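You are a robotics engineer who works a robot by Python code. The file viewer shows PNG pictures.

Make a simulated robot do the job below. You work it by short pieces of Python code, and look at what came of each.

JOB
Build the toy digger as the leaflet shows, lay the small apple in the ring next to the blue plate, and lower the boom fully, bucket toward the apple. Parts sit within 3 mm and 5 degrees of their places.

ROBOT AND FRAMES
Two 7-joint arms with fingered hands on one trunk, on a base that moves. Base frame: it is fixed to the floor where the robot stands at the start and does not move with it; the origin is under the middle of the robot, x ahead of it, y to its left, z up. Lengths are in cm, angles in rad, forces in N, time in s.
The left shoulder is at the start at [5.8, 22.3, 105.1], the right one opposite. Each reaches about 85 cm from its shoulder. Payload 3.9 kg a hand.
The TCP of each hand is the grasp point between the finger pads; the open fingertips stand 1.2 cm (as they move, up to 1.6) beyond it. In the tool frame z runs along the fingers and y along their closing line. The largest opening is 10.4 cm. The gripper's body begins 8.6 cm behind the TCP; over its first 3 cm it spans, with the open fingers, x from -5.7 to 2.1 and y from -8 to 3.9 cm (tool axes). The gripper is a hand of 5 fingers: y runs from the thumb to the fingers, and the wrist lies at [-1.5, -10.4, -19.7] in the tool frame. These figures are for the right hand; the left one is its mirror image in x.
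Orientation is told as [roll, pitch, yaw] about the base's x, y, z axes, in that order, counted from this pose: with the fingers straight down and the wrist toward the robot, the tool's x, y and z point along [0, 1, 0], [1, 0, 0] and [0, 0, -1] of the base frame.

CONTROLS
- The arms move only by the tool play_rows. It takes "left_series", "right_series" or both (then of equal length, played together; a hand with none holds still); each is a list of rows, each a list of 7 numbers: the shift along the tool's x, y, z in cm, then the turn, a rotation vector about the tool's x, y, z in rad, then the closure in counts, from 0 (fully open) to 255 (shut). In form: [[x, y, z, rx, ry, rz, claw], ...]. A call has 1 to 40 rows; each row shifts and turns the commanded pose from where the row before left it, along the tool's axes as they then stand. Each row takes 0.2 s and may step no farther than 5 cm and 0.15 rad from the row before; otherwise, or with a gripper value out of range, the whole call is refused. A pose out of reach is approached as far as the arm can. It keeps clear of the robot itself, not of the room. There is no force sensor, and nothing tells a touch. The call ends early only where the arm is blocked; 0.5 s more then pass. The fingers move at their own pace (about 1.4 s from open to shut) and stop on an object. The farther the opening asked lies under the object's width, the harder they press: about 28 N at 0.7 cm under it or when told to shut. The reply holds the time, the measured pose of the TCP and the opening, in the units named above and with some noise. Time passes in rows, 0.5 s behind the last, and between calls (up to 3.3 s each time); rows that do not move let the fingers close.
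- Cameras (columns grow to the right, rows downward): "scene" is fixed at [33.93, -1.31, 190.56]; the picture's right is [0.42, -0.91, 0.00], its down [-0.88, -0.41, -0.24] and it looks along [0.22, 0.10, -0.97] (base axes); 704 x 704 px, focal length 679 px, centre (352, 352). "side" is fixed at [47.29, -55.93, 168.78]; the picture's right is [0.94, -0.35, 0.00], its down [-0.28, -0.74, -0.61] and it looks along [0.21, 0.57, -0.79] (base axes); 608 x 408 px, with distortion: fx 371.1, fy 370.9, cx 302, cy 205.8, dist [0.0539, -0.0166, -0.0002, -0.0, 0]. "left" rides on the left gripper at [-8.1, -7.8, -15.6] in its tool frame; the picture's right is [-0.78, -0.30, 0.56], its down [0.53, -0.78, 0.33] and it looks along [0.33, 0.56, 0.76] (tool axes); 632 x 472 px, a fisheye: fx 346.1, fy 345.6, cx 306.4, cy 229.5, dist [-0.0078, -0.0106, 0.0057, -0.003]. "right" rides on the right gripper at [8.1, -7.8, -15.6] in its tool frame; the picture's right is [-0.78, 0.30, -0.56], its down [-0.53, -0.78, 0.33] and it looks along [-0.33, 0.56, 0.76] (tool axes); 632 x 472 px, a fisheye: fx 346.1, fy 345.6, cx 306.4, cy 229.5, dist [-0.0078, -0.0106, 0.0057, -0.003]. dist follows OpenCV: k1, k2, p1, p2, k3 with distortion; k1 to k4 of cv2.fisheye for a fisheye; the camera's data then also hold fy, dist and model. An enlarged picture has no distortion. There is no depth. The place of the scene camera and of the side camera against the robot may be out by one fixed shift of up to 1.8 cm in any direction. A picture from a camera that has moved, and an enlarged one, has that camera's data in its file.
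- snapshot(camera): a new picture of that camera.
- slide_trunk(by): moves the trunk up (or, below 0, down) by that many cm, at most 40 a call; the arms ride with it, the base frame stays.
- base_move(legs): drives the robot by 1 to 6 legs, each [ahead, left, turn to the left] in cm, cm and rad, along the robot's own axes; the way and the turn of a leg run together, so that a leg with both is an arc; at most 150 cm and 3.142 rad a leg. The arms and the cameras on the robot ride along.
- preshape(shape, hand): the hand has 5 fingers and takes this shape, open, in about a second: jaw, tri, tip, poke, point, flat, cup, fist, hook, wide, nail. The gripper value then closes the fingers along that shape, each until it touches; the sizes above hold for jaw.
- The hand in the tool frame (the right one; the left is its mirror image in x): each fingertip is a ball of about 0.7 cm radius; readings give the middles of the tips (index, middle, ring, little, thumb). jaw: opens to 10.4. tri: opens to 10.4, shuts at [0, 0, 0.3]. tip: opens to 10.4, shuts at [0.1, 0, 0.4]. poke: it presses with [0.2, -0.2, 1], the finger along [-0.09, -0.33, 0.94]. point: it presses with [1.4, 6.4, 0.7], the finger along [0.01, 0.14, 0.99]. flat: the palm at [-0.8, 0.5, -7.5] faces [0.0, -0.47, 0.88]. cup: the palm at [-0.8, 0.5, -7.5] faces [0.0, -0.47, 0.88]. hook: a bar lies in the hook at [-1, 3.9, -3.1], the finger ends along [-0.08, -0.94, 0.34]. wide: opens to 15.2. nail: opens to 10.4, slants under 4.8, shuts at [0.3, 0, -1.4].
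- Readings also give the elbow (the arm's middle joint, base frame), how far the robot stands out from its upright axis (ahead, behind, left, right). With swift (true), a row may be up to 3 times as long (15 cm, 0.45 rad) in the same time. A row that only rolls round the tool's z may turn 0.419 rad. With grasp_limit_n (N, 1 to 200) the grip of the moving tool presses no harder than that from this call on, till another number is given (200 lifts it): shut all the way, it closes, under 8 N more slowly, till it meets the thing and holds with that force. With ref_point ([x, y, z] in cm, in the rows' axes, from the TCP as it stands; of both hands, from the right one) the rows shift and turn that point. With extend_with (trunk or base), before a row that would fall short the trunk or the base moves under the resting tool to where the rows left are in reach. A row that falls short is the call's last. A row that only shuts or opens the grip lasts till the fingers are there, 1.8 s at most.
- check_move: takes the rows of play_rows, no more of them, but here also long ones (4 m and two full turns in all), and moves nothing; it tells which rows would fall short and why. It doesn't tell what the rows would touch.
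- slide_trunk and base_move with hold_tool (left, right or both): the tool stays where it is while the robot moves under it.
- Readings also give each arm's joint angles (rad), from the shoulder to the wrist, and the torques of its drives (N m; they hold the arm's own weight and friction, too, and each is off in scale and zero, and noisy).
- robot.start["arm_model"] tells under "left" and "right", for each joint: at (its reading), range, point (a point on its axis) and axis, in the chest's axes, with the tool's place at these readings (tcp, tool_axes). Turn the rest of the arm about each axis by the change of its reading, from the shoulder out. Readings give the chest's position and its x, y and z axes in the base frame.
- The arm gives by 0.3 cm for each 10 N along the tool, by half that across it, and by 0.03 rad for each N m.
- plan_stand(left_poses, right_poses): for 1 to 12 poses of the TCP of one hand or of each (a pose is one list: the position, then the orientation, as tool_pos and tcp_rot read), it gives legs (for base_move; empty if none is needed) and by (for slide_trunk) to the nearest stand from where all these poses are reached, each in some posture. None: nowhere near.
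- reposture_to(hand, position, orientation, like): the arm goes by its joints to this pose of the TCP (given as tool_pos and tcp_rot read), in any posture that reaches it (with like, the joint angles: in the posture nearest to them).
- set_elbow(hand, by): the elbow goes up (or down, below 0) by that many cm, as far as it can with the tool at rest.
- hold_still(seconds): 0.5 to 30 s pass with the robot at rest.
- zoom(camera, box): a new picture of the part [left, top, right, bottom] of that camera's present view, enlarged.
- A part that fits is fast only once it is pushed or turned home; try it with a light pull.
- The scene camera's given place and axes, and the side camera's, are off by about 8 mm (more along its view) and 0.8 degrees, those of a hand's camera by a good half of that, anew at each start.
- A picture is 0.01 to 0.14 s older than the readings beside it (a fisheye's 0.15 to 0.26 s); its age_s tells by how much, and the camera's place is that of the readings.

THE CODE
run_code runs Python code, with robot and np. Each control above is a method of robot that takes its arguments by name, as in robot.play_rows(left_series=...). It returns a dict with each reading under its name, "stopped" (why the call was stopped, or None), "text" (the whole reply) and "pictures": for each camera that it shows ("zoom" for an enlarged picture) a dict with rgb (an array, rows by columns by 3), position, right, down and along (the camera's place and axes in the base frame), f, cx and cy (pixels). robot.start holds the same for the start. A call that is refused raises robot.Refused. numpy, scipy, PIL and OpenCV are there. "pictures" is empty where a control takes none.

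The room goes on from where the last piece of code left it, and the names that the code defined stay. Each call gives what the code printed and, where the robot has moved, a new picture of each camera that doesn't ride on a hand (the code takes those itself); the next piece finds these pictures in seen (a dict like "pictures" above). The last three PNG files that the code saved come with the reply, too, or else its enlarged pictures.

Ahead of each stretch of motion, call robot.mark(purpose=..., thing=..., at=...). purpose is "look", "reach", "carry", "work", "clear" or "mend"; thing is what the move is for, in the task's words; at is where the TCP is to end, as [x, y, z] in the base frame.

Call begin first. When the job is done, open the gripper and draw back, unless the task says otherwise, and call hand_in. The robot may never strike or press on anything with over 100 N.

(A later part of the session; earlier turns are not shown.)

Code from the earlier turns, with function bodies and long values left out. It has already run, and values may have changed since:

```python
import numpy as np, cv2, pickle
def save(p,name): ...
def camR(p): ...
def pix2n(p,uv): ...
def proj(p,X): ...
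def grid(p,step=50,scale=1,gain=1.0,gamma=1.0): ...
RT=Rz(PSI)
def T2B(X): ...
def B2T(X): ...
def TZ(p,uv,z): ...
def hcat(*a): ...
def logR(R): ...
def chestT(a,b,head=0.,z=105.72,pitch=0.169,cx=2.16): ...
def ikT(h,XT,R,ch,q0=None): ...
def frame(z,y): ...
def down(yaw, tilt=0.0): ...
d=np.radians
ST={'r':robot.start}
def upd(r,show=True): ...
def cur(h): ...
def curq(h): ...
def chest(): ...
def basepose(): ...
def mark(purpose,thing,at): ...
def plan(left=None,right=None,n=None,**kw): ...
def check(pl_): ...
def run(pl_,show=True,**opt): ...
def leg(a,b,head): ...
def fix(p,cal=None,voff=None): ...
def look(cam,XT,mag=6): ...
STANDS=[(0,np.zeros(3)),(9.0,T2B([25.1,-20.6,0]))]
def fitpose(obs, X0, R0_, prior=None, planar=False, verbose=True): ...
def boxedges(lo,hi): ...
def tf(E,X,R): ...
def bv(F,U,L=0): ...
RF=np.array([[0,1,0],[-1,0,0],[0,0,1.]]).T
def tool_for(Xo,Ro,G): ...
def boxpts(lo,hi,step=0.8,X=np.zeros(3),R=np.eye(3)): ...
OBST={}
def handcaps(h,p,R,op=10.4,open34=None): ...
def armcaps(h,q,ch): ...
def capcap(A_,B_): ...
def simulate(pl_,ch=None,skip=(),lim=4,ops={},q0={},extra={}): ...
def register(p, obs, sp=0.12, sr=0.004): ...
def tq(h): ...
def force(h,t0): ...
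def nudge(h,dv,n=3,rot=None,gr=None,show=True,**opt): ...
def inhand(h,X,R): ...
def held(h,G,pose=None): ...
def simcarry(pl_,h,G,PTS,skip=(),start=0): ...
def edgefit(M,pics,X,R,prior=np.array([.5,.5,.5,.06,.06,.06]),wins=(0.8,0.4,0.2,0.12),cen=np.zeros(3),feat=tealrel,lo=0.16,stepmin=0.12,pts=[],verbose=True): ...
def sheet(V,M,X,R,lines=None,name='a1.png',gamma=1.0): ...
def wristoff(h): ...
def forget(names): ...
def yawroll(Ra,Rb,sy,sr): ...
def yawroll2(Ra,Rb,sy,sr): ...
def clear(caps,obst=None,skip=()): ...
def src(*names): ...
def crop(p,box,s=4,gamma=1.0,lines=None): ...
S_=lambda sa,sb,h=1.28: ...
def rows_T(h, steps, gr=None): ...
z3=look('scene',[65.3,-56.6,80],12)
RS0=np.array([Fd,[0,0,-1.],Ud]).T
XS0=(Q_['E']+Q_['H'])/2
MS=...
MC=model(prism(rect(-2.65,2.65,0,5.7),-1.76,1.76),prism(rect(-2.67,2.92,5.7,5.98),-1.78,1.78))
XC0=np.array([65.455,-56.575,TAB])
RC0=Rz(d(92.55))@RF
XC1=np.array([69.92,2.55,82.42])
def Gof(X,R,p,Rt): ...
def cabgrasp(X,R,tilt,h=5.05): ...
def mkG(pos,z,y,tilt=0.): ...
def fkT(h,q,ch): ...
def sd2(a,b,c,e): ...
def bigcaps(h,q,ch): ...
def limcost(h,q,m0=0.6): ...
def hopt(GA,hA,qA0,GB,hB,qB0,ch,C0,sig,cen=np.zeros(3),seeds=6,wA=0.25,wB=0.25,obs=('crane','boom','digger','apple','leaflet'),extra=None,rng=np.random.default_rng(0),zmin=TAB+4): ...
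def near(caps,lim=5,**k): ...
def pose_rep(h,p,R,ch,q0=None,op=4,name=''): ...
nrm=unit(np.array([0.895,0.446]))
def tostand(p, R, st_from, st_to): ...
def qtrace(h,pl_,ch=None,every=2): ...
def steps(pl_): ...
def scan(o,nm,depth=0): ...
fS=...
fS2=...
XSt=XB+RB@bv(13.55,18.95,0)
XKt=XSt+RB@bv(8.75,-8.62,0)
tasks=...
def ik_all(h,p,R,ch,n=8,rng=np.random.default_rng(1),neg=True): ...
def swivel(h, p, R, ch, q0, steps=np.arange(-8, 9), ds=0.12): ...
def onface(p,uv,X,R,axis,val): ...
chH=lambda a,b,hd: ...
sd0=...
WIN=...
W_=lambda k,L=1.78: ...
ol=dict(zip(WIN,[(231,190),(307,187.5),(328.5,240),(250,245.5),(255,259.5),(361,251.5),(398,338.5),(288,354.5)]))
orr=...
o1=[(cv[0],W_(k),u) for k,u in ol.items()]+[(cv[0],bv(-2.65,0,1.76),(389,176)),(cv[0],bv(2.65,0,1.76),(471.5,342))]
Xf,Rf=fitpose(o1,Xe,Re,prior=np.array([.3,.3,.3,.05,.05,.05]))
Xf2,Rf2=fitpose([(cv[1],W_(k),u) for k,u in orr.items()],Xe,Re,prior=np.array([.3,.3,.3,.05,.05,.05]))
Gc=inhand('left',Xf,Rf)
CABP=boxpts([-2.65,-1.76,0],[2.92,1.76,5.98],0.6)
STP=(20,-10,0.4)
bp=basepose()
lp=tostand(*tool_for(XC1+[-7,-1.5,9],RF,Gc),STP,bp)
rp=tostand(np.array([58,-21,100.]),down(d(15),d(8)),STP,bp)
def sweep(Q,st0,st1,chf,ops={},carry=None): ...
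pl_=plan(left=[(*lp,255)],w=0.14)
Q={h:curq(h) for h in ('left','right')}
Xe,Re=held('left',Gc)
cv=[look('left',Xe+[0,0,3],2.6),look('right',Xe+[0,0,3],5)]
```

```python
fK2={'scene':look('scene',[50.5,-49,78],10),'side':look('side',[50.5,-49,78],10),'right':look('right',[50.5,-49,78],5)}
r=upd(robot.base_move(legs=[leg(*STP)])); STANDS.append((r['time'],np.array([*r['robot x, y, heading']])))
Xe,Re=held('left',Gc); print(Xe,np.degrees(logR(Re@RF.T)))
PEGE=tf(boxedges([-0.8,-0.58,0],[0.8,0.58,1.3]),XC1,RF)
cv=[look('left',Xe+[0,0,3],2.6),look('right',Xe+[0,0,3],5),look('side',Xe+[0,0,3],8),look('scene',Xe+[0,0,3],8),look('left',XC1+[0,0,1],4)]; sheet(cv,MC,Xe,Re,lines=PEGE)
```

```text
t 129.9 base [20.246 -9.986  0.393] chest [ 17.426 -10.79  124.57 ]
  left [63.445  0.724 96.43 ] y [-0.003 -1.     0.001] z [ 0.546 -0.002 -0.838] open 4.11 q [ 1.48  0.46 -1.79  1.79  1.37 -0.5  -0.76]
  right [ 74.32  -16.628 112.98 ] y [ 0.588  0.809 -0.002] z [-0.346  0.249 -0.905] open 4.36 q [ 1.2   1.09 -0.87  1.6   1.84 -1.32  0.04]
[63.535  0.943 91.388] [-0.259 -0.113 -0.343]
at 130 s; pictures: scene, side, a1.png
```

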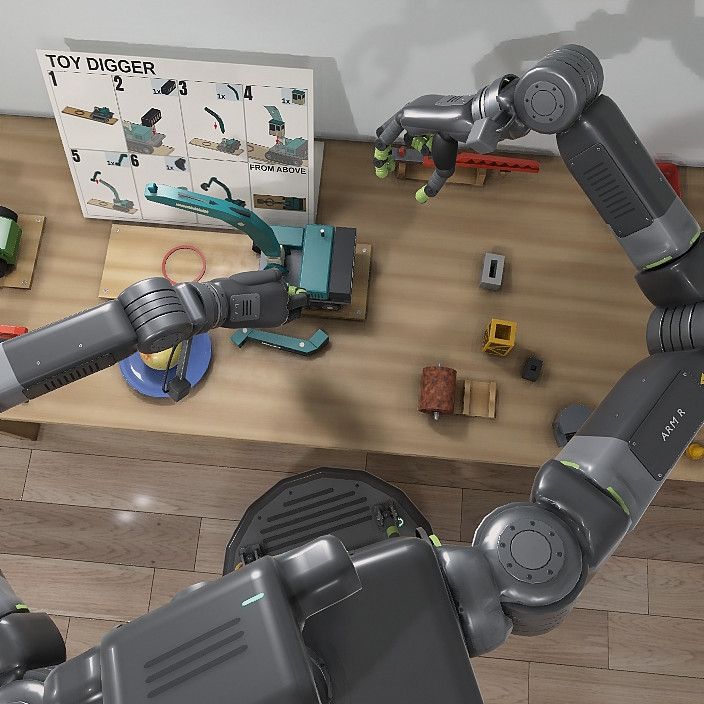

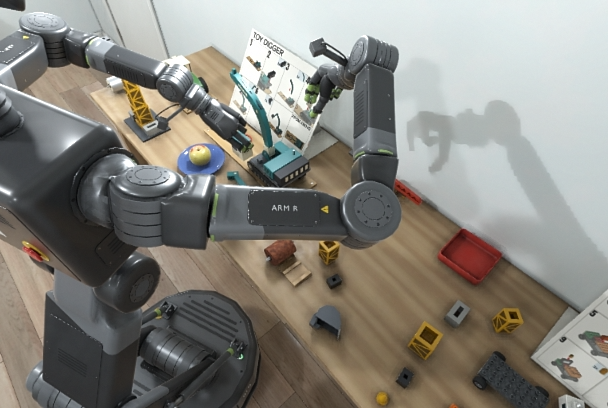

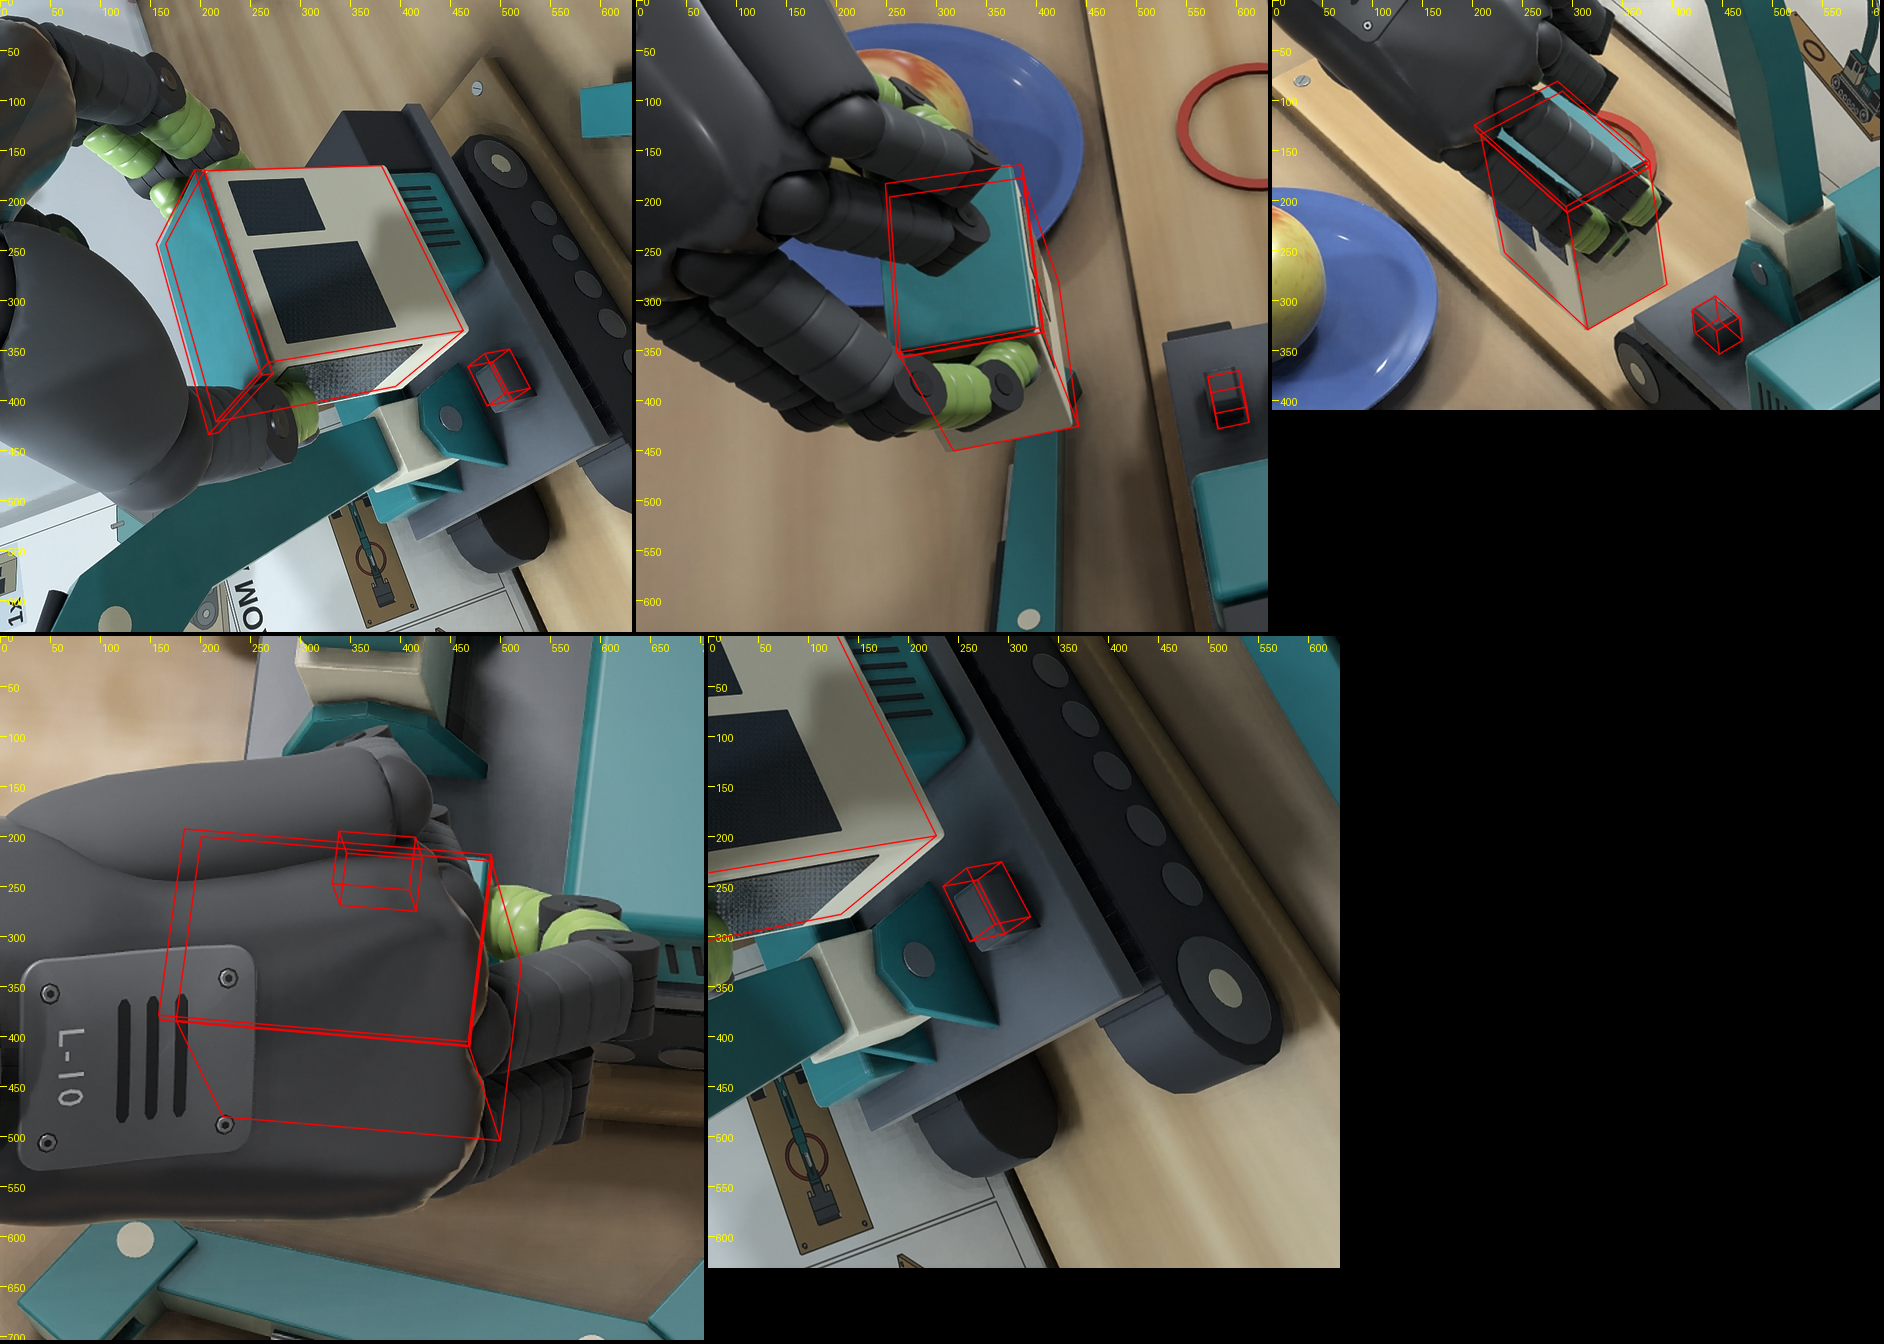

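```python
w1=tool_for(XC1+[-1.0,0,5.2],RF,Gc); w2=tool_for(XC1+[0,0,2.3],RF,Gc)
pl_=plan(left=[(*w1,255),(*w2,255,1.5)],v=2.2); simulate(pl_,ops={'left':4.8}); simcarry(pl_,'left',Gc,CABP); steps(pl_)
run(pl_)
def cabviews(X): return [look('left',X+[0,0,1.5],3),look('right',X+[0,0,1.5],6),look('side',X+[0,0,1.5],10)]
Xe,Re=held('left',Gc); print(Xe-XC1,np.degrees(logR(Re@RF.T)))
cv=cabviews(Xe); sheet(cv,MC,Xe,Re,lines=PEGE)
save(hcat(crop(cv[0],(150,120,520,520),2),crop(cv[2],(170,20,440,330),3)),'b.png')
```

```text
sim left 8 rows err 0.00 margin 0.71 [ 1.06  0.31 -1.34  1.39  1.4  -0.75 -1.27] elbow [ 35.  29. 109.]
  near: {('left', 'crane'): (6.7, 'fore', 7), ('left', 'digger'): (1.8, 'indextip', 7), ('left', 'boom'): (1.3, 'little', 7)} arm-arm (np.float64(16.3), 'palm', 'indextip', 1)
  load near: {'digger': (0.5, 7), 'boom': (1.5, 7)}
left 8 max step 1.83 cm 0.002 rad
t 131.9 base [20.246 -9.986  0.391] chest [ 17.452 -10.949 124.53 ]
  left [69.906  2.218 89.78 ] y [ 0.005 -1.    -0.001] z [ 0.545  0.004 -0.838] open 4.11 q [ 1.3   0.33 -1.72  1.41  1.66 -0.49 -1.24]
  right [ 74.291 -16.906 112.96 ] y [0.588 0.809 0.   ] z [-0.346  0.251 -0.904] open 4.36 q [ 1.2   1.09 -0.87  1.6   1.84 -1.31  0.04]
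  miss left [ 0.065 -0.09   0.019] [-0.003 -0.001  0.002]
[ 0.07  -0.103  2.318] [-0.144 -0.056  0.115]
at 132 s; pictures: scene, side, a1.png, b.png
```

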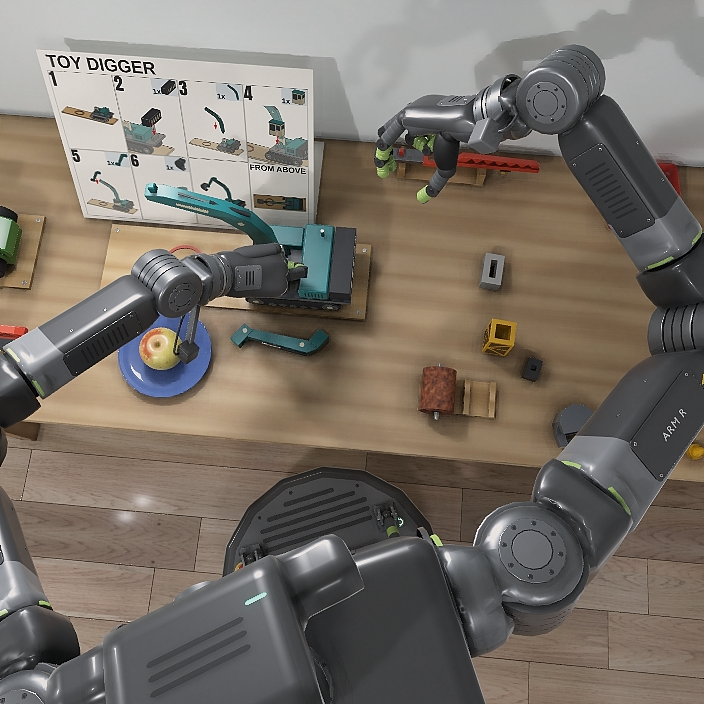

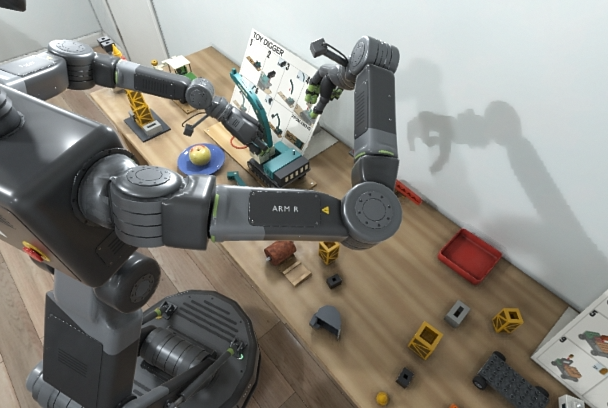

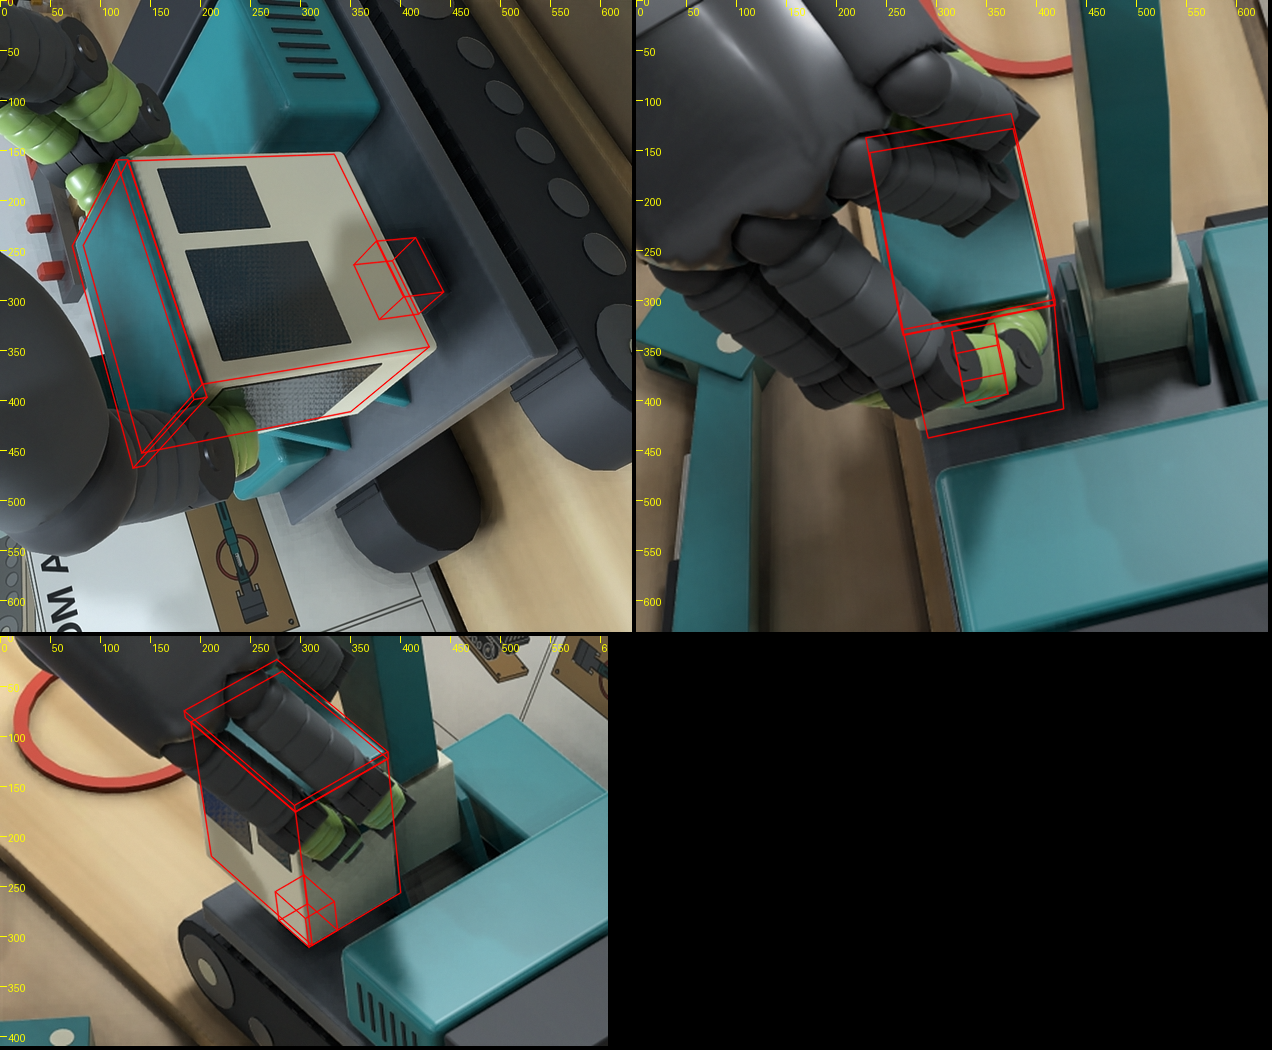

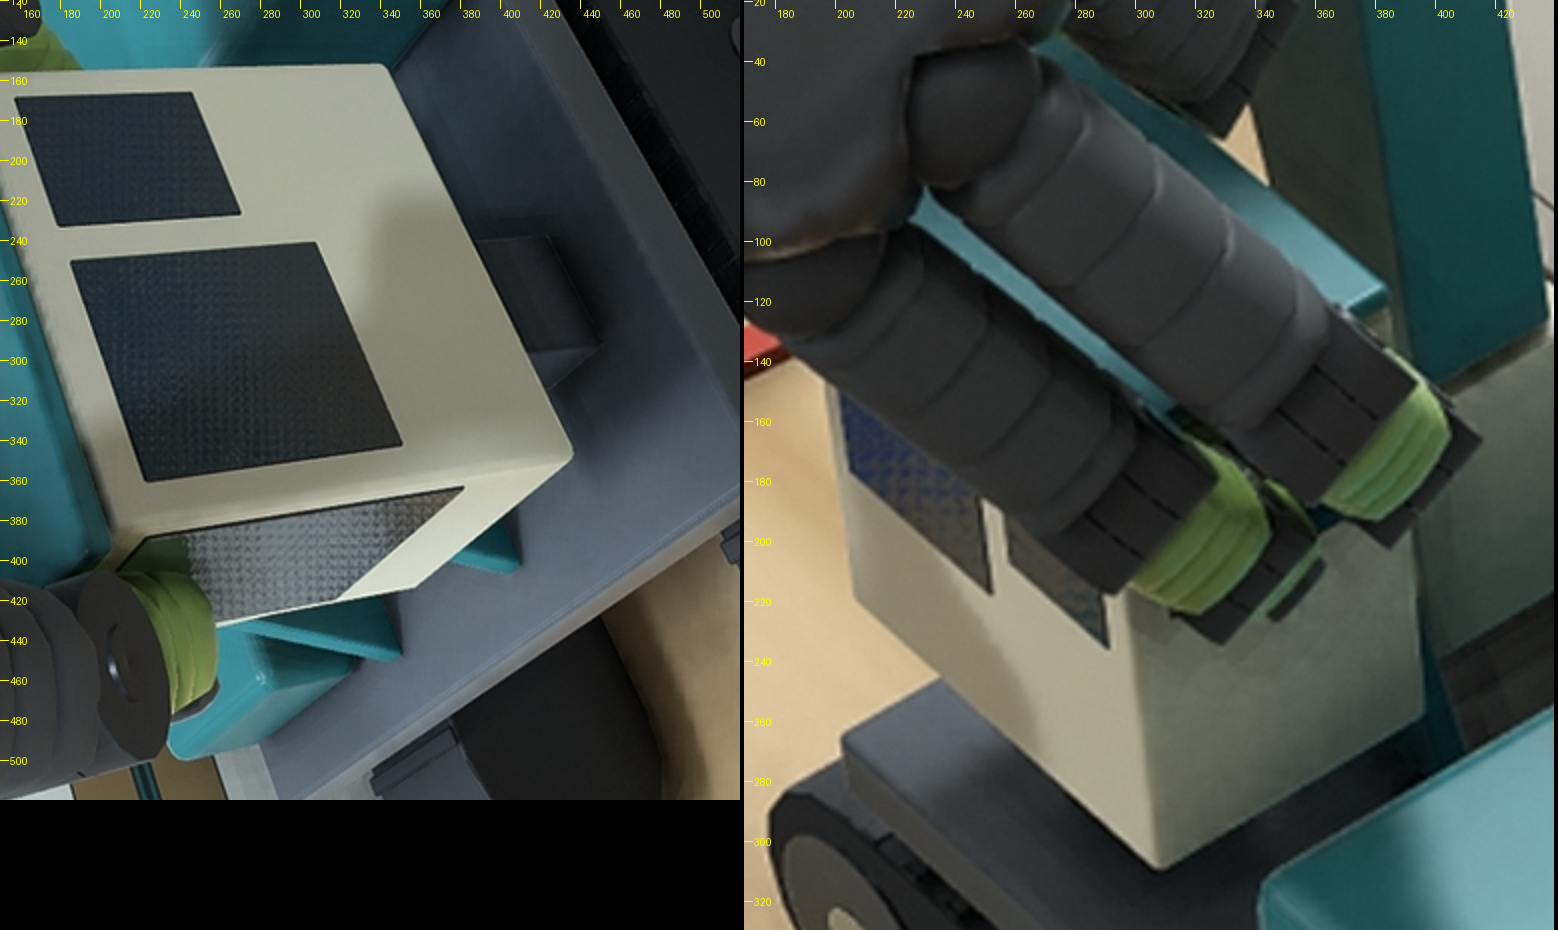

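```python
PG=lambda sa,sb,u=0: XC1+np.array([0.575*sa,0.79*sb,u])
register(cv[0],[(PG(-1,-1),(424.5,238)),(PG(-1,1),(450.5,292))])
ol=dict(zip(WIN,[(157,169),(246,165.5),(271,227),(179,233.5),(185,250),(308,241),(351.5,342),(223,361)]))
o1=[(cv[0],W_(k),u) for k,u in ol.items()]+[(cv[0],bv(-2.65,0,1.76),(342.5,151.5)),(cv[0],bv(2.65,0,1.76),(437.5,347)),(cv[0],bv(2.65,0,-1.76),(358,413))]
o2=[(cv[2],bv(-2.65,0,1.76),(308,311)),(cv[2],bv(2.65,0,1.76),(206.5,219)),(cv[2],bv(-2.65,0,-1.76),(396.5,257)),(cv[2],W_('bBF'),(204.5,176)),(cv[2],W_('bBR'),(252.5,218.5)),(cv[2],W_('sBR'),(291.5,237))]
Xf,Rf=fitpose(o1+o2,Xe,Re,prior=np.array([.5,.5,.5,.06,.06,.06])); print(Xf-XC1,np.degrees(logR(Rf@RF.T)))
print('deck corner side',TZ(cv[2],(202,265),82.42),'left',TZ(cv[0],(536,353),82.42),'far front',TZ(cv[0],(283,500),82.42))
sheet(cv,MC,Xf,Rf,lines=PEGE)
```

```text
register ('left', 131.9) [-0.119 -0.004  0.027] [ 0.081 -3.393 -0.011] resid [0.03 0.02]
resid cm [('left', 0.01), ('left', 0.04), ('left', 0.04), ('left', 0.0), ('left', 0.02), ('left', 0.04), ('left', 0.04), ('left', 0.02), ('left', 0.02), ('left', 0.0), ('left', 0.03), ('side', 0.11), ('side', 0.04), ('side', 0.04), ('side', 0.06), ('side', 0.05), ('side', 0.03)]
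sd [0.023 0.024 0.024 0.006 0.007 0.007]
[-0.079 -0.068  2.435] [ 0.077  0.391 -0.117]
deck corner side [67.989  5.682 82.42 ] left [67.903  5.702 82.42 ] far front [80.31   4.888 82.42 ]
at 132 s; pictures: a1.png
```

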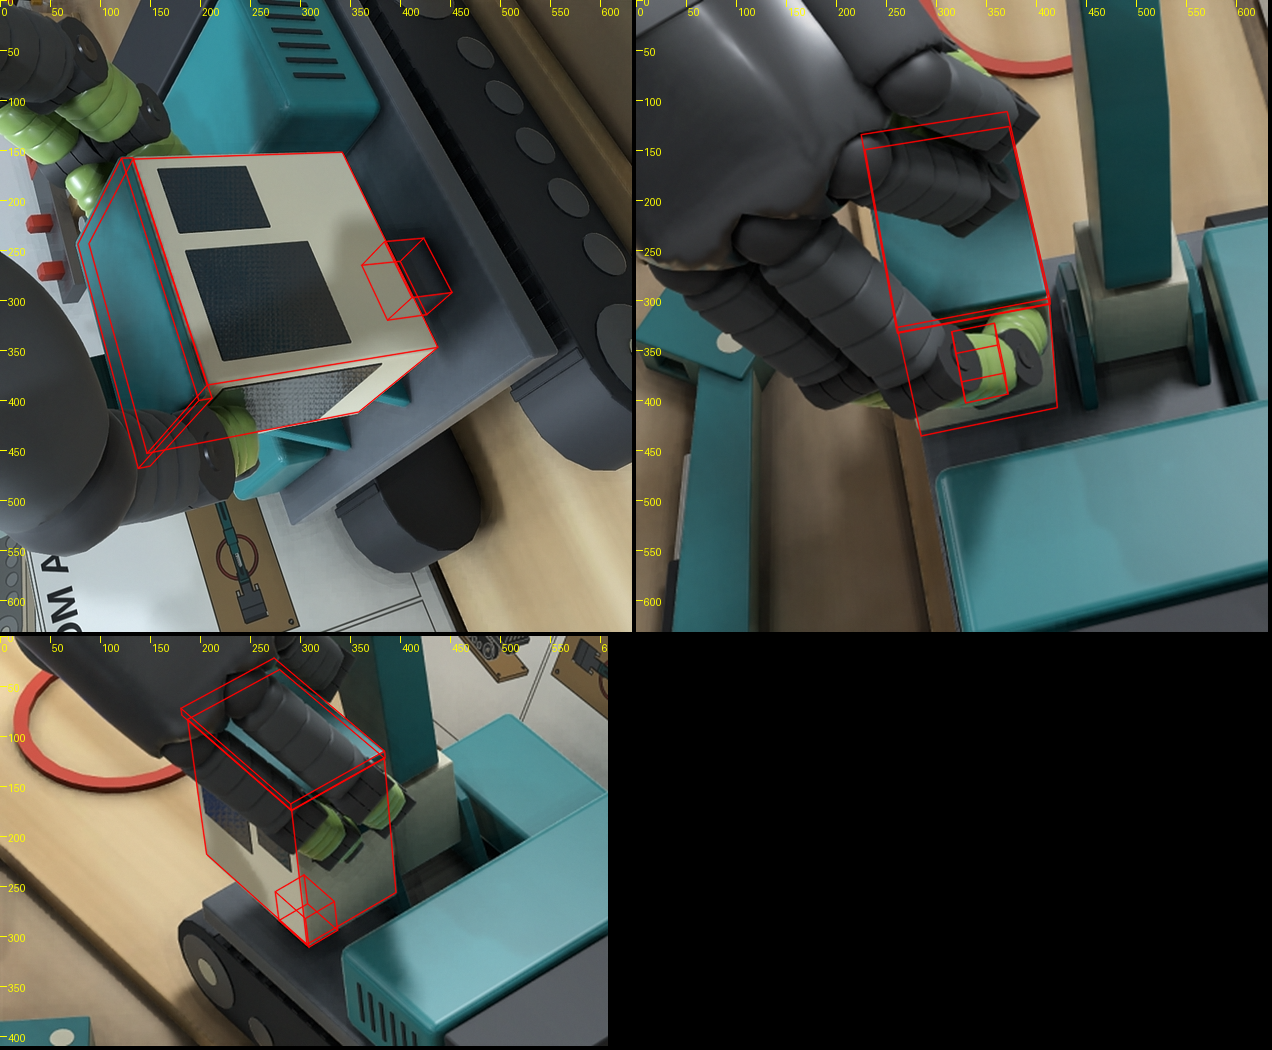

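```python
Gc=inhand('left',Xf,Rf); t0=tq('left')
w1=tool_for(XC1+[0,0,1.9],RF,Gc); w2=tool_for(XC1+[0,0,-0.1],RF,Gc)
pl_=plan(left=[(*w1,255),(*w2,255)],n=6); run(pl_); print('force',force('left',t0))
Xe,Re=held('left',Gc); print(Xe-XC1,np.degrees(logR(Re@RF.T)))
cv=cabviews(XC1); sheet(cv,MC,XC1,RF)
cS=[look('left',XC1+[-1.76,0,0.2],6),look('side',XC1+[-1.76,0,0.2],14)]; save(hcat(grid(cS[0],gamma=.7),grid(cS[1],gamma=.7)),'b.png')
```

```text
t 133.6 base [20.236 -9.982  0.393] chest [ 17.337 -10.97  124.54 ]
  left [69.799  2.418 87.46 ] y [ 0.006 -1.    -0.001] z [ 0.553  0.004 -0.833] open 4.14 q [ 1.26  0.32 -1.74  1.36  1.68 -0.45 -1.3 ]
  right [ 74.276 -16.804 113.02 ] y [0.588 0.809 0.   ] z [-0.346  0.251 -0.904] open 4.36 q [ 1.2   1.08 -0.87  1.6   1.84 -1.32  0.04]
  miss left [-0.153  0.126  0.214] [ 0.001 -0.002 -0.001]
force [-1.649 -0.798  5.791]
[-0.142  0.133  0.114] [ 0.08  -0.124 -0.06 ]
at 134 s; pictures: scene, side, a1.png, b.png
```

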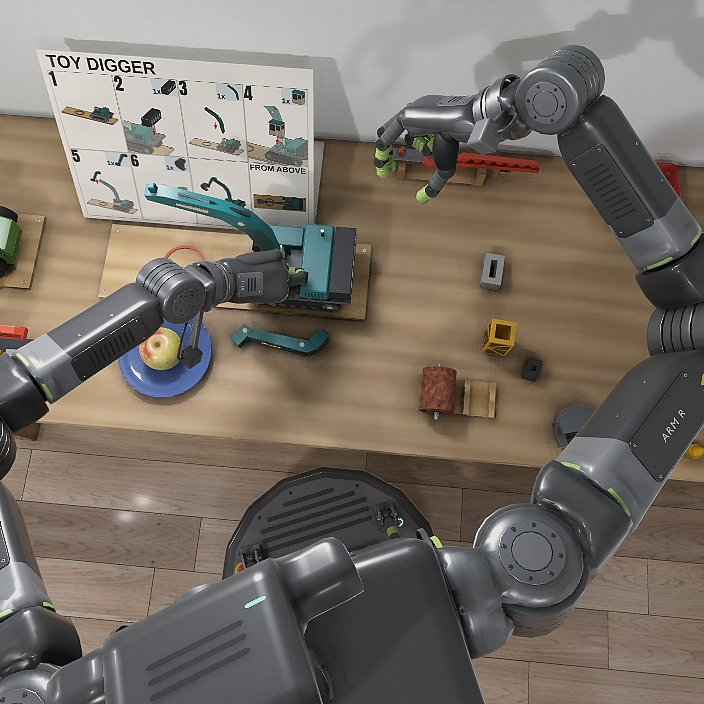

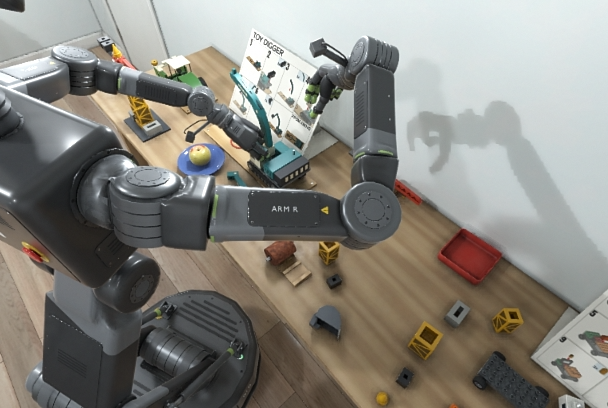

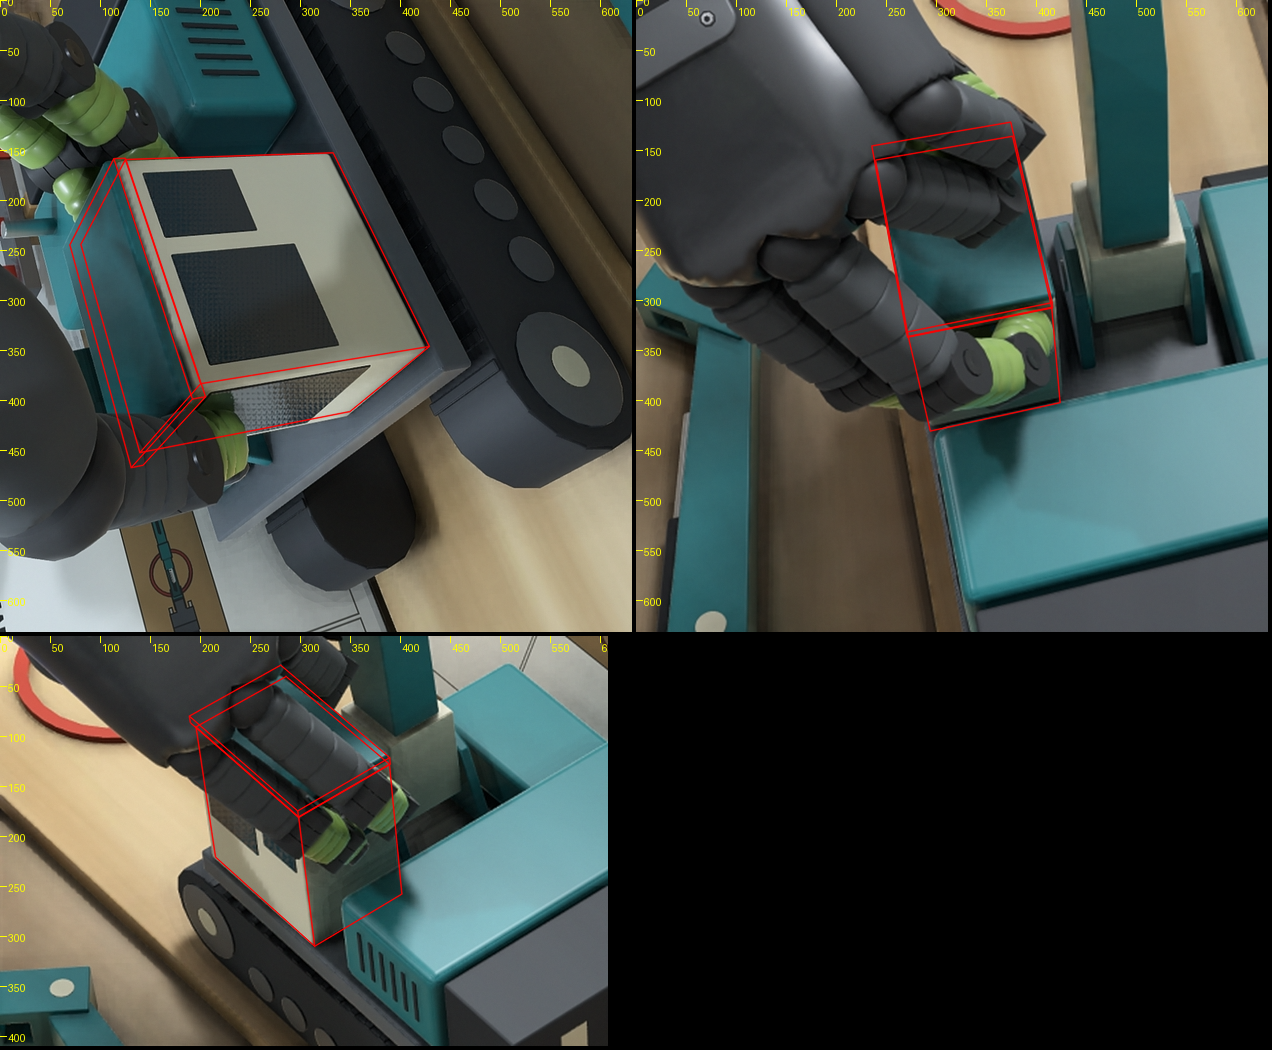

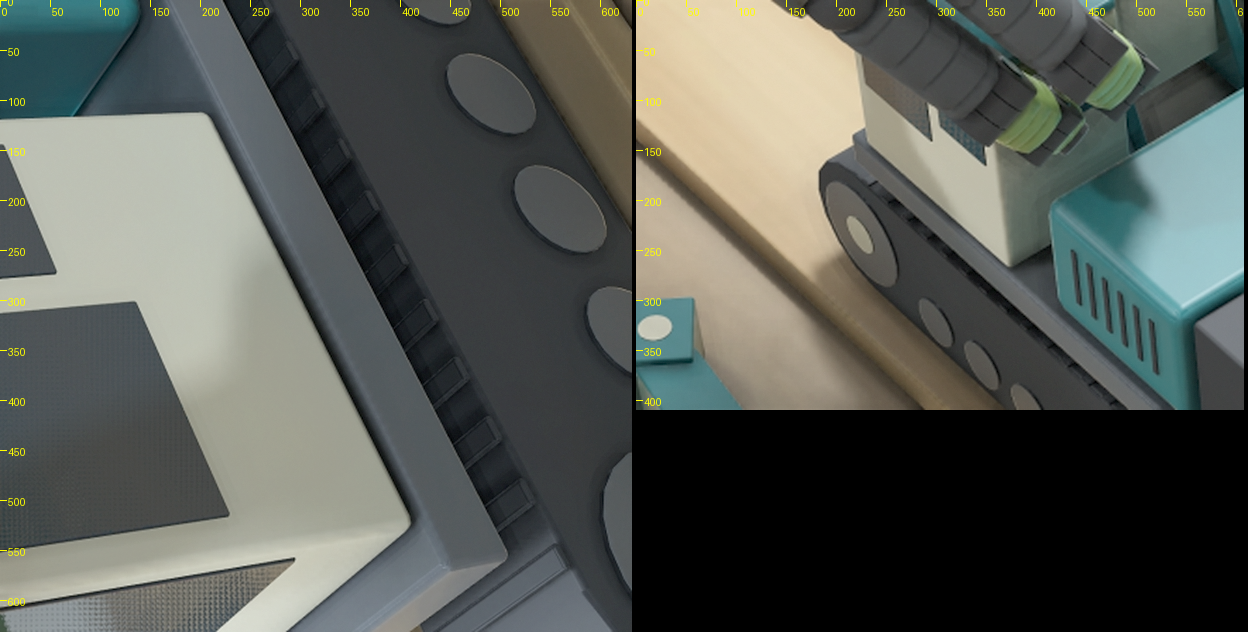

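```python
def shiftpx(A,B,box):
    l,t,r,b=box; g=lambda p:cv2.cvtColor(p['rgb'].astype(np.uint8),cv2.COLOR_RGB2GRAY).astype(np.float32)
    W=np.eye(2,3,dtype=np.float32); W[0,2]=l; W[1,2]=t
    cc,W=cv2.findTransformECC(g(A)[t:b,l:r],g(B),W,cv2.MOTION_TRANSLATION,(3,80,1e-5),None,3); return np.round([W[0,2]-l,W[1,2]-t,cc],2)
mark('work','cab',cur('left')[0]+[0,0,-0.1])
nudge('left',[0,0,-0.7],n=3); print('force',force('left',t0))
c2=look('side',XC1+[-1.76,0,0.2],14); print('shift px (30 px/cm)',shiftpx(cS[1],c2,(335,215,405,272)),shiftpx(cS[1],c2,(270,115,305,150)))
nudge('left',[0,0,0.7+0.26+0.17],n=4); print('force',force('left',t0))
c3=look('side',XC1+[-1.76,0,0.2],14); print('shift px',shiftpx(cS[1],c3,(335,215,405,272)),shiftpx(cS[1],c3,(270,115,305,150)))
save(hcat(cS[1]['rgb'],c2['rgb'],c3['rgb']),'b.png')
print(proj(fix(c3),T2B(XC1+[-1.76,-2.65,0.1]))-proj(fix(c3),T2B(XC1+[-1.76,-2.65,0.0])))
```

```text
t 134.3 left [69.783  2.317 87.45 ] moved [-0.016 -0.101 -0.01 ] turned [-0.003 -0.006  0.003] open 4.14
force [-6.48   2.303 18.553]
shift px (30 px/cm) [-0.04  0.03  1.  ] [ 0.02 -0.03  1.  ]
t 135.4 left [69.85   2.324 87.55 ] moved [0.067 0.007 0.1  ] turned [ 0.006  0.012 -0.006] open 4.14
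force [-3.881 -1.028  0.218]
shift px [-0.   -0.05  1.  ] [-0.19 -0.01  1.  ]
[-0.382 -3.085]
at 135 s; pictures: scene, side, b.png
```

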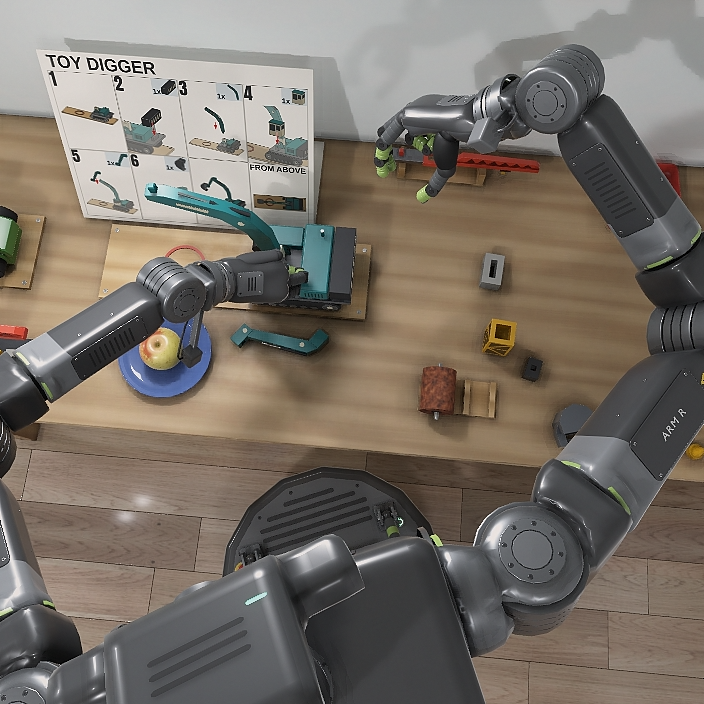

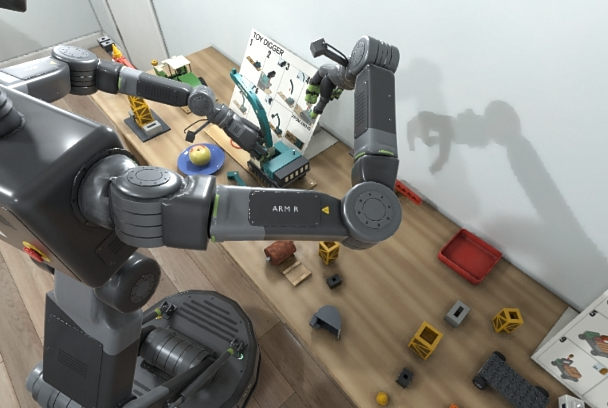

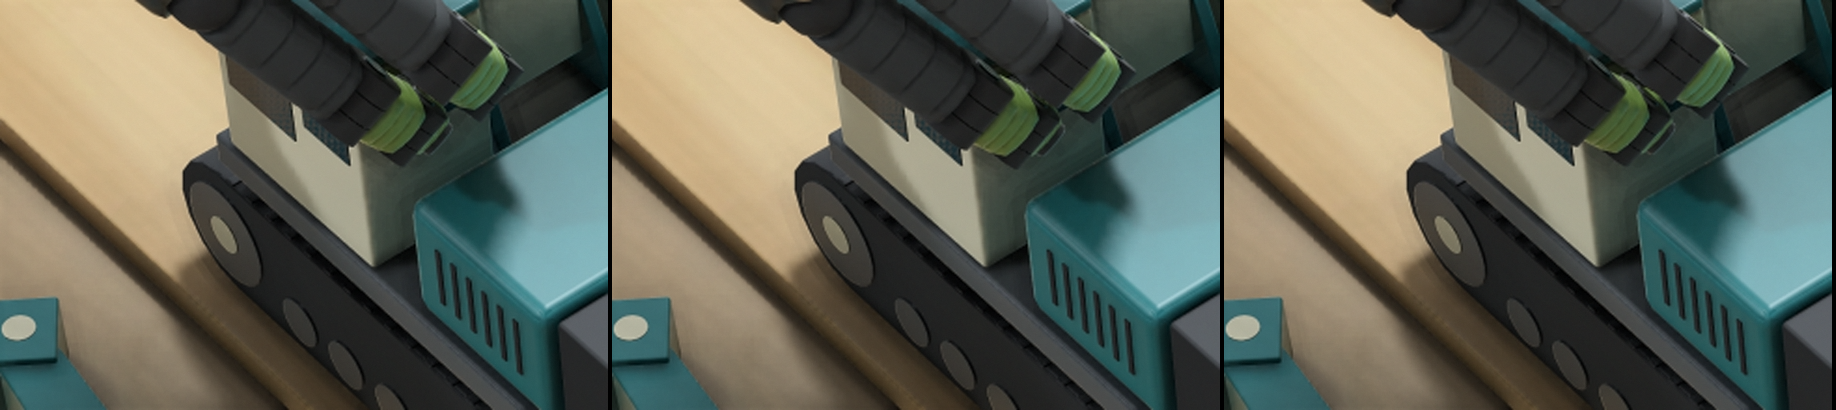

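```python
nudge('left',[0,0,0.18],n=1); print('force',force('left',t0))
c3=look('side',XC1+[-1.76,0,0.2],14); print('shift px',shiftpx(cS[1],c3,(335,215,405,272)),shiftpx(cS[1],c3,(270,115,305,150)),'fingers',shiftpx(cS[1],c3,(380,70,520,130)))
print(np.array(ST['r']['left_fingertips']).round(2).tolist())
save(hcat(cS[1]['rgb'],c3['rgb']),'b.png')
```

```text
t 136.1 left [69.853  2.334 87.6  ] moved [0.003 0.009 0.05 ] turned [-0.001 -0.001 -0.002] open 4.15
force [-0.022 -3.093 -7.757]
shift px [ 0.04 -0.05  1.  ] [-0.24 -0.05  1.  ] fingers [-0.32 -2.04  0.95]
[[-0.97, 2.87, 0.37], [0.87, 2.91, 0.28], [2.51, -0.34, -6.66], [3.72, -0.42, -7.08], [0.02, -3.28, 0.31]]
at 136 s; pictures: scene, side, b.png
```

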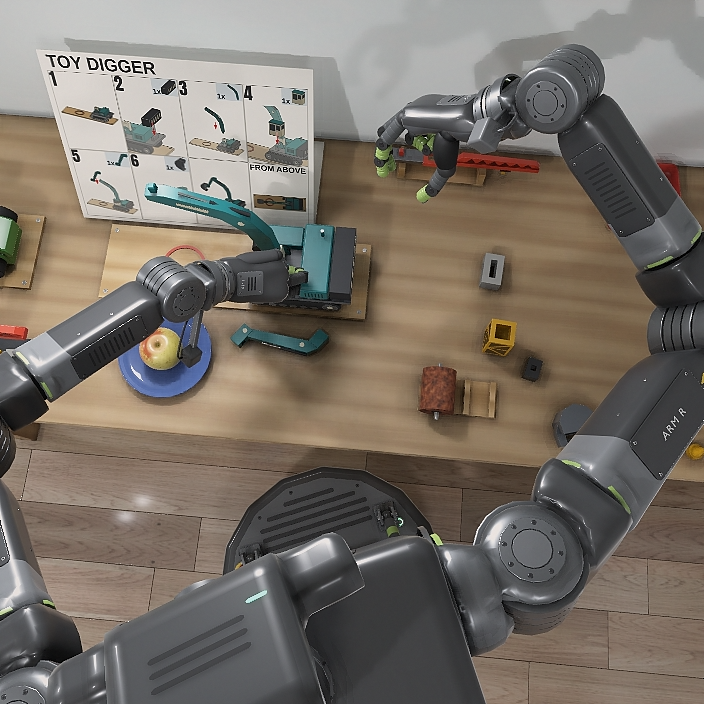

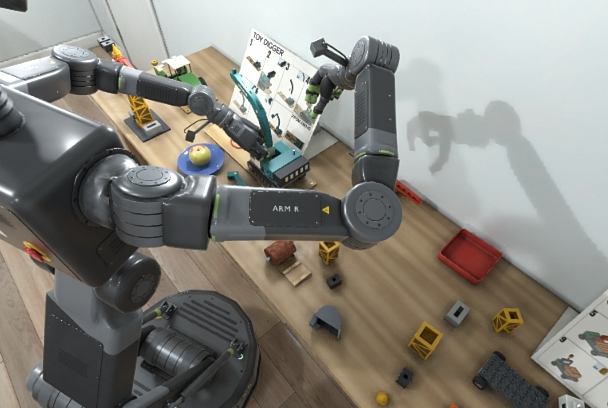

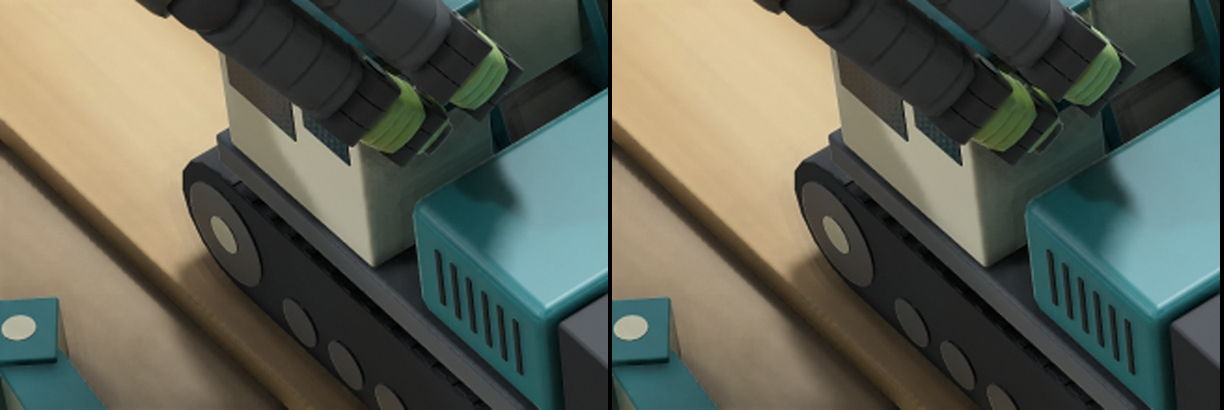

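```python
OBST['cab']=XC1+CABP@RF.T
pics_=[fS2['scene'],fS['scene'],fS['side'],fS['left'],fS['right']]
XS1,RS1=edgefit(MS,pics_[:3],XS0,RS0,cen=bv(4,-4,0),prior=np.array([.5,.5,.05,.002,.002,.06]),wins=(0.6,0.3,0.15)); print(XS1,XS1-XS0,RS1[:,0])
sheet(pics_,MS,XS1,RS1)
ch=chest()
GAs=mkG((6.15,-6.5,-0.33),(0,0,1),(-nrm[0],-nrm[1],0)); GAs2=mkG((8.55,-9.53,-0.33),(0,0,1),(0,-1,0)); GBs=mkG((0.7,1.25,0),(0,-1,0),(0,0,-1))
qB=pose_rep('left',*tool_for(XSt,RF,GBs),ch,name='insert')
for nm,G in (('shaft',GAs),('block',GAs2)):
    qA=pose_rep('right',*tool_for(XS1,RS1,G),ch,name='pick '+nm,op=3.4)
    print('hand-hand',capcap(handcaps('right',*tool_for(XSt,RF,G),1.5),handcaps('left',*tool_for(XSt,RF,GBs),4.5)))
    globals()['o_'+nm]=hopt(G,'right',qA,GBs,'left',qB,ch,np.array([58,0,102.]),np.array([10,15,12.]),cen=bv(4,-3,0),seeds=3,obs=('crane','boom','digger','apple','cab'))
```

```text
fit shift [ 0.069  0.457 -0.145] turn deg [  1.839 -10.212   4.169] [('scene', 153, 0.029), ('scene', 62, 0.033), ('side', 145, 0.031)]
   sd [0.013 0.013 0.037] [0.26  0.395 0.081]
[63.556 -4.261 76.757] [ 0.482  0.512 -0.193] [-0.804  0.581 -0.121]
insert left q [ 1.4   0.38 -1.23  1.35  1.03 -1.24  0.55] err 0.00 margin 0.77 elbow [ 37.  33. 120.] {'boom': (1.0, 'middletip')}
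pick shaft right q [ 0.45  0.11 -1.1   1.5  -0.37 -1.58  1.61] err 0.00 margin 0.42 elbow [ 44. -26.  95.] {'digger': (1.5, 'index'), 'cab': (2.2, 'index'), 'table': (-0.3, 'thumbtip')}
hand-hand (np.float64(2.6), 'little', 'middletip')
cost 0.29 C [ 58.   1. 102.] F [ 0.83 -0.53  0.14] U [-0.43 -0.46  0.78] 
    qA [ 1.06  0.82 -1.97  1.71 -2.23 -0.87  0.78] qB [ 1.7   0.18 -1.63  1.92  1.55 -1.41 -0.78] dA 1.9 dB 1.3
cost 0.45 C [ 62.   4. 104.] F [-0.55  0.11  0.83] U [-0.67 -0.65 -0.36] 
    qA [ 0.74  0.47 -0.57  1.94  1.07 -1.41  1.69] qB [ 0.62  0.19 -1.68  1.55 -1.62 -1.42  0.55] dA 1.4 dB 2.6
cost 1.50 C [ 66.  10. 109.] F [-0.87 -0.07  0.48] U [-0.48  0.33 -0.82] 
    qA [ 0.21  0.19 -0.54  2.   -0.42 -0.36  2.46] qB [ 0.54  0.05 -0.16  0.93  2.18 -1.56  2.01] dA 1.2 dB 1.5
pick block right q [ 0.67  0.36 -1.31  1.58  0.11 -0.92  0.79] err 0.00 margin 0.76 elbow [ 52. -32. 100.] {'digger': (2.0, 'little'), 'cab': (1.9, 'palm'), 'table': (-0.2, 'thumbtip')}
hand-hand (np.float64(8.2), 'thumb', 'middletip')
cost 0.16 C [ 58.  -1. 102.] F [0.85 0.53 0.02] U [ 0.01 -0.06  1.  ] 
    qA [ 0.59  0.57 -0.63  1.53  1.69 -1.38  1.87] qB [ 1.36  0.33 -1.25  1.93  1.35 -1.29  0.14] dA 1.6 dB 0.6
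cost 0.54 C [64.  1. 99.] F [0.23 0.73 0.65] U [-0.94 -0.01  0.35] 
    qA [ 0.84  0.6  -0.83  1.81  0.84 -1.23  1.65] qB [ 0.69  0.56 -1.54  2.05 -1.13 -0.71  1.09] dA 0.9 dB 2.2
cost 21.58 C [ 25. -37. 106.] F [ 0.26  0.95 -0.16] U [-0.8   0.31  0.52] 
    qA [ 1.68  0.17 -1.56  3.39  1.76 -1.43 -2.44] qB [-0.9  -0.08 -1.77  1.6  -2.42 -0.96  1.53] dA 3.2 dB 3.4
at 136 s; pictures: none, as the robot has not moved
```

```python
def blob(p,uv,r=22,thr=0.5):
    f=p['rgb'].astype(np.float32)[...,0]; u,v=int(uv[0]),int(uv[1]); w=f[max(v-r,0):v+r,max(u-r,0):u+r]; t=(w.max()*thr+np.median(w)*(1-thr)); m=(w>t).astype(np.uint8)
    n,lab,st,ce=cv2.connectedComponentsWithStats(m); c0=np.array([u-max(u-r,0),v-max(v-r,0)])
    i=1+np.argmin([np.linalg.norm(ce[k]-c0)+(1e3 if st[k,4]<12 else 0) for k in range(1,n)]); return ce[i]+[max(u-r,0),max(v-r,0)]
SD1=lambda s:bv(7.2,-9.56,0.93*s); SD2=lambda s:bv(2.68,-0.47,0.85*s)
obs=[]
for p in pics_:
    for m in (SD1(-1),SD2(-1)):
        u0=proj(fix(p),T2B(XS0+RS0@m)); u=blob(p,u0,30); print(p['cam'],u0,u)
        if p['cam'] in('scene','side') and np.linalg.norm(u-u0)<22: obs.append((p,m,u))
XS1,RS1=fitpose(obs,XS0,RS0,planar=True,prior=np.array([1,1,.05,1,1,1])); print(XS1,XS1-XS0,np.degrees(logR(RS1@RS0.T)))
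sheet(pics_,MS,XS1,RS1)
```

```text
scene [159.088 293.535] [142.188 311.598]
scene [492.026 399.409] [482.175 397.077]
scene [144.007 304.629] [126.293 323.382]
scene [532.985 428.324] [515.275 425.613]
side [246.753 128.457] [231.349 129.161]
side [331.67  275.108] [329.185 271.076]
left [177.744 364.503] [174.383 383.377]
left [385.739 275.071] [378.031 280.536]
right [328.75  266.833] [308.64  260.583]
right [367.541 439.411] [363.238 431.494]
resid cm [('scene', 0.04), ('scene', 0.11), ('side', 0.0), ('side', 0.05)]
sd [0.04  0.039 0.045 0.    0.    0.006]
[63.252 -4.327 76.931] [ 0.178  0.446 -0.019] [-0.    -0.     3.564]
at 136 s; pictures: none, as the robot has not moved
```

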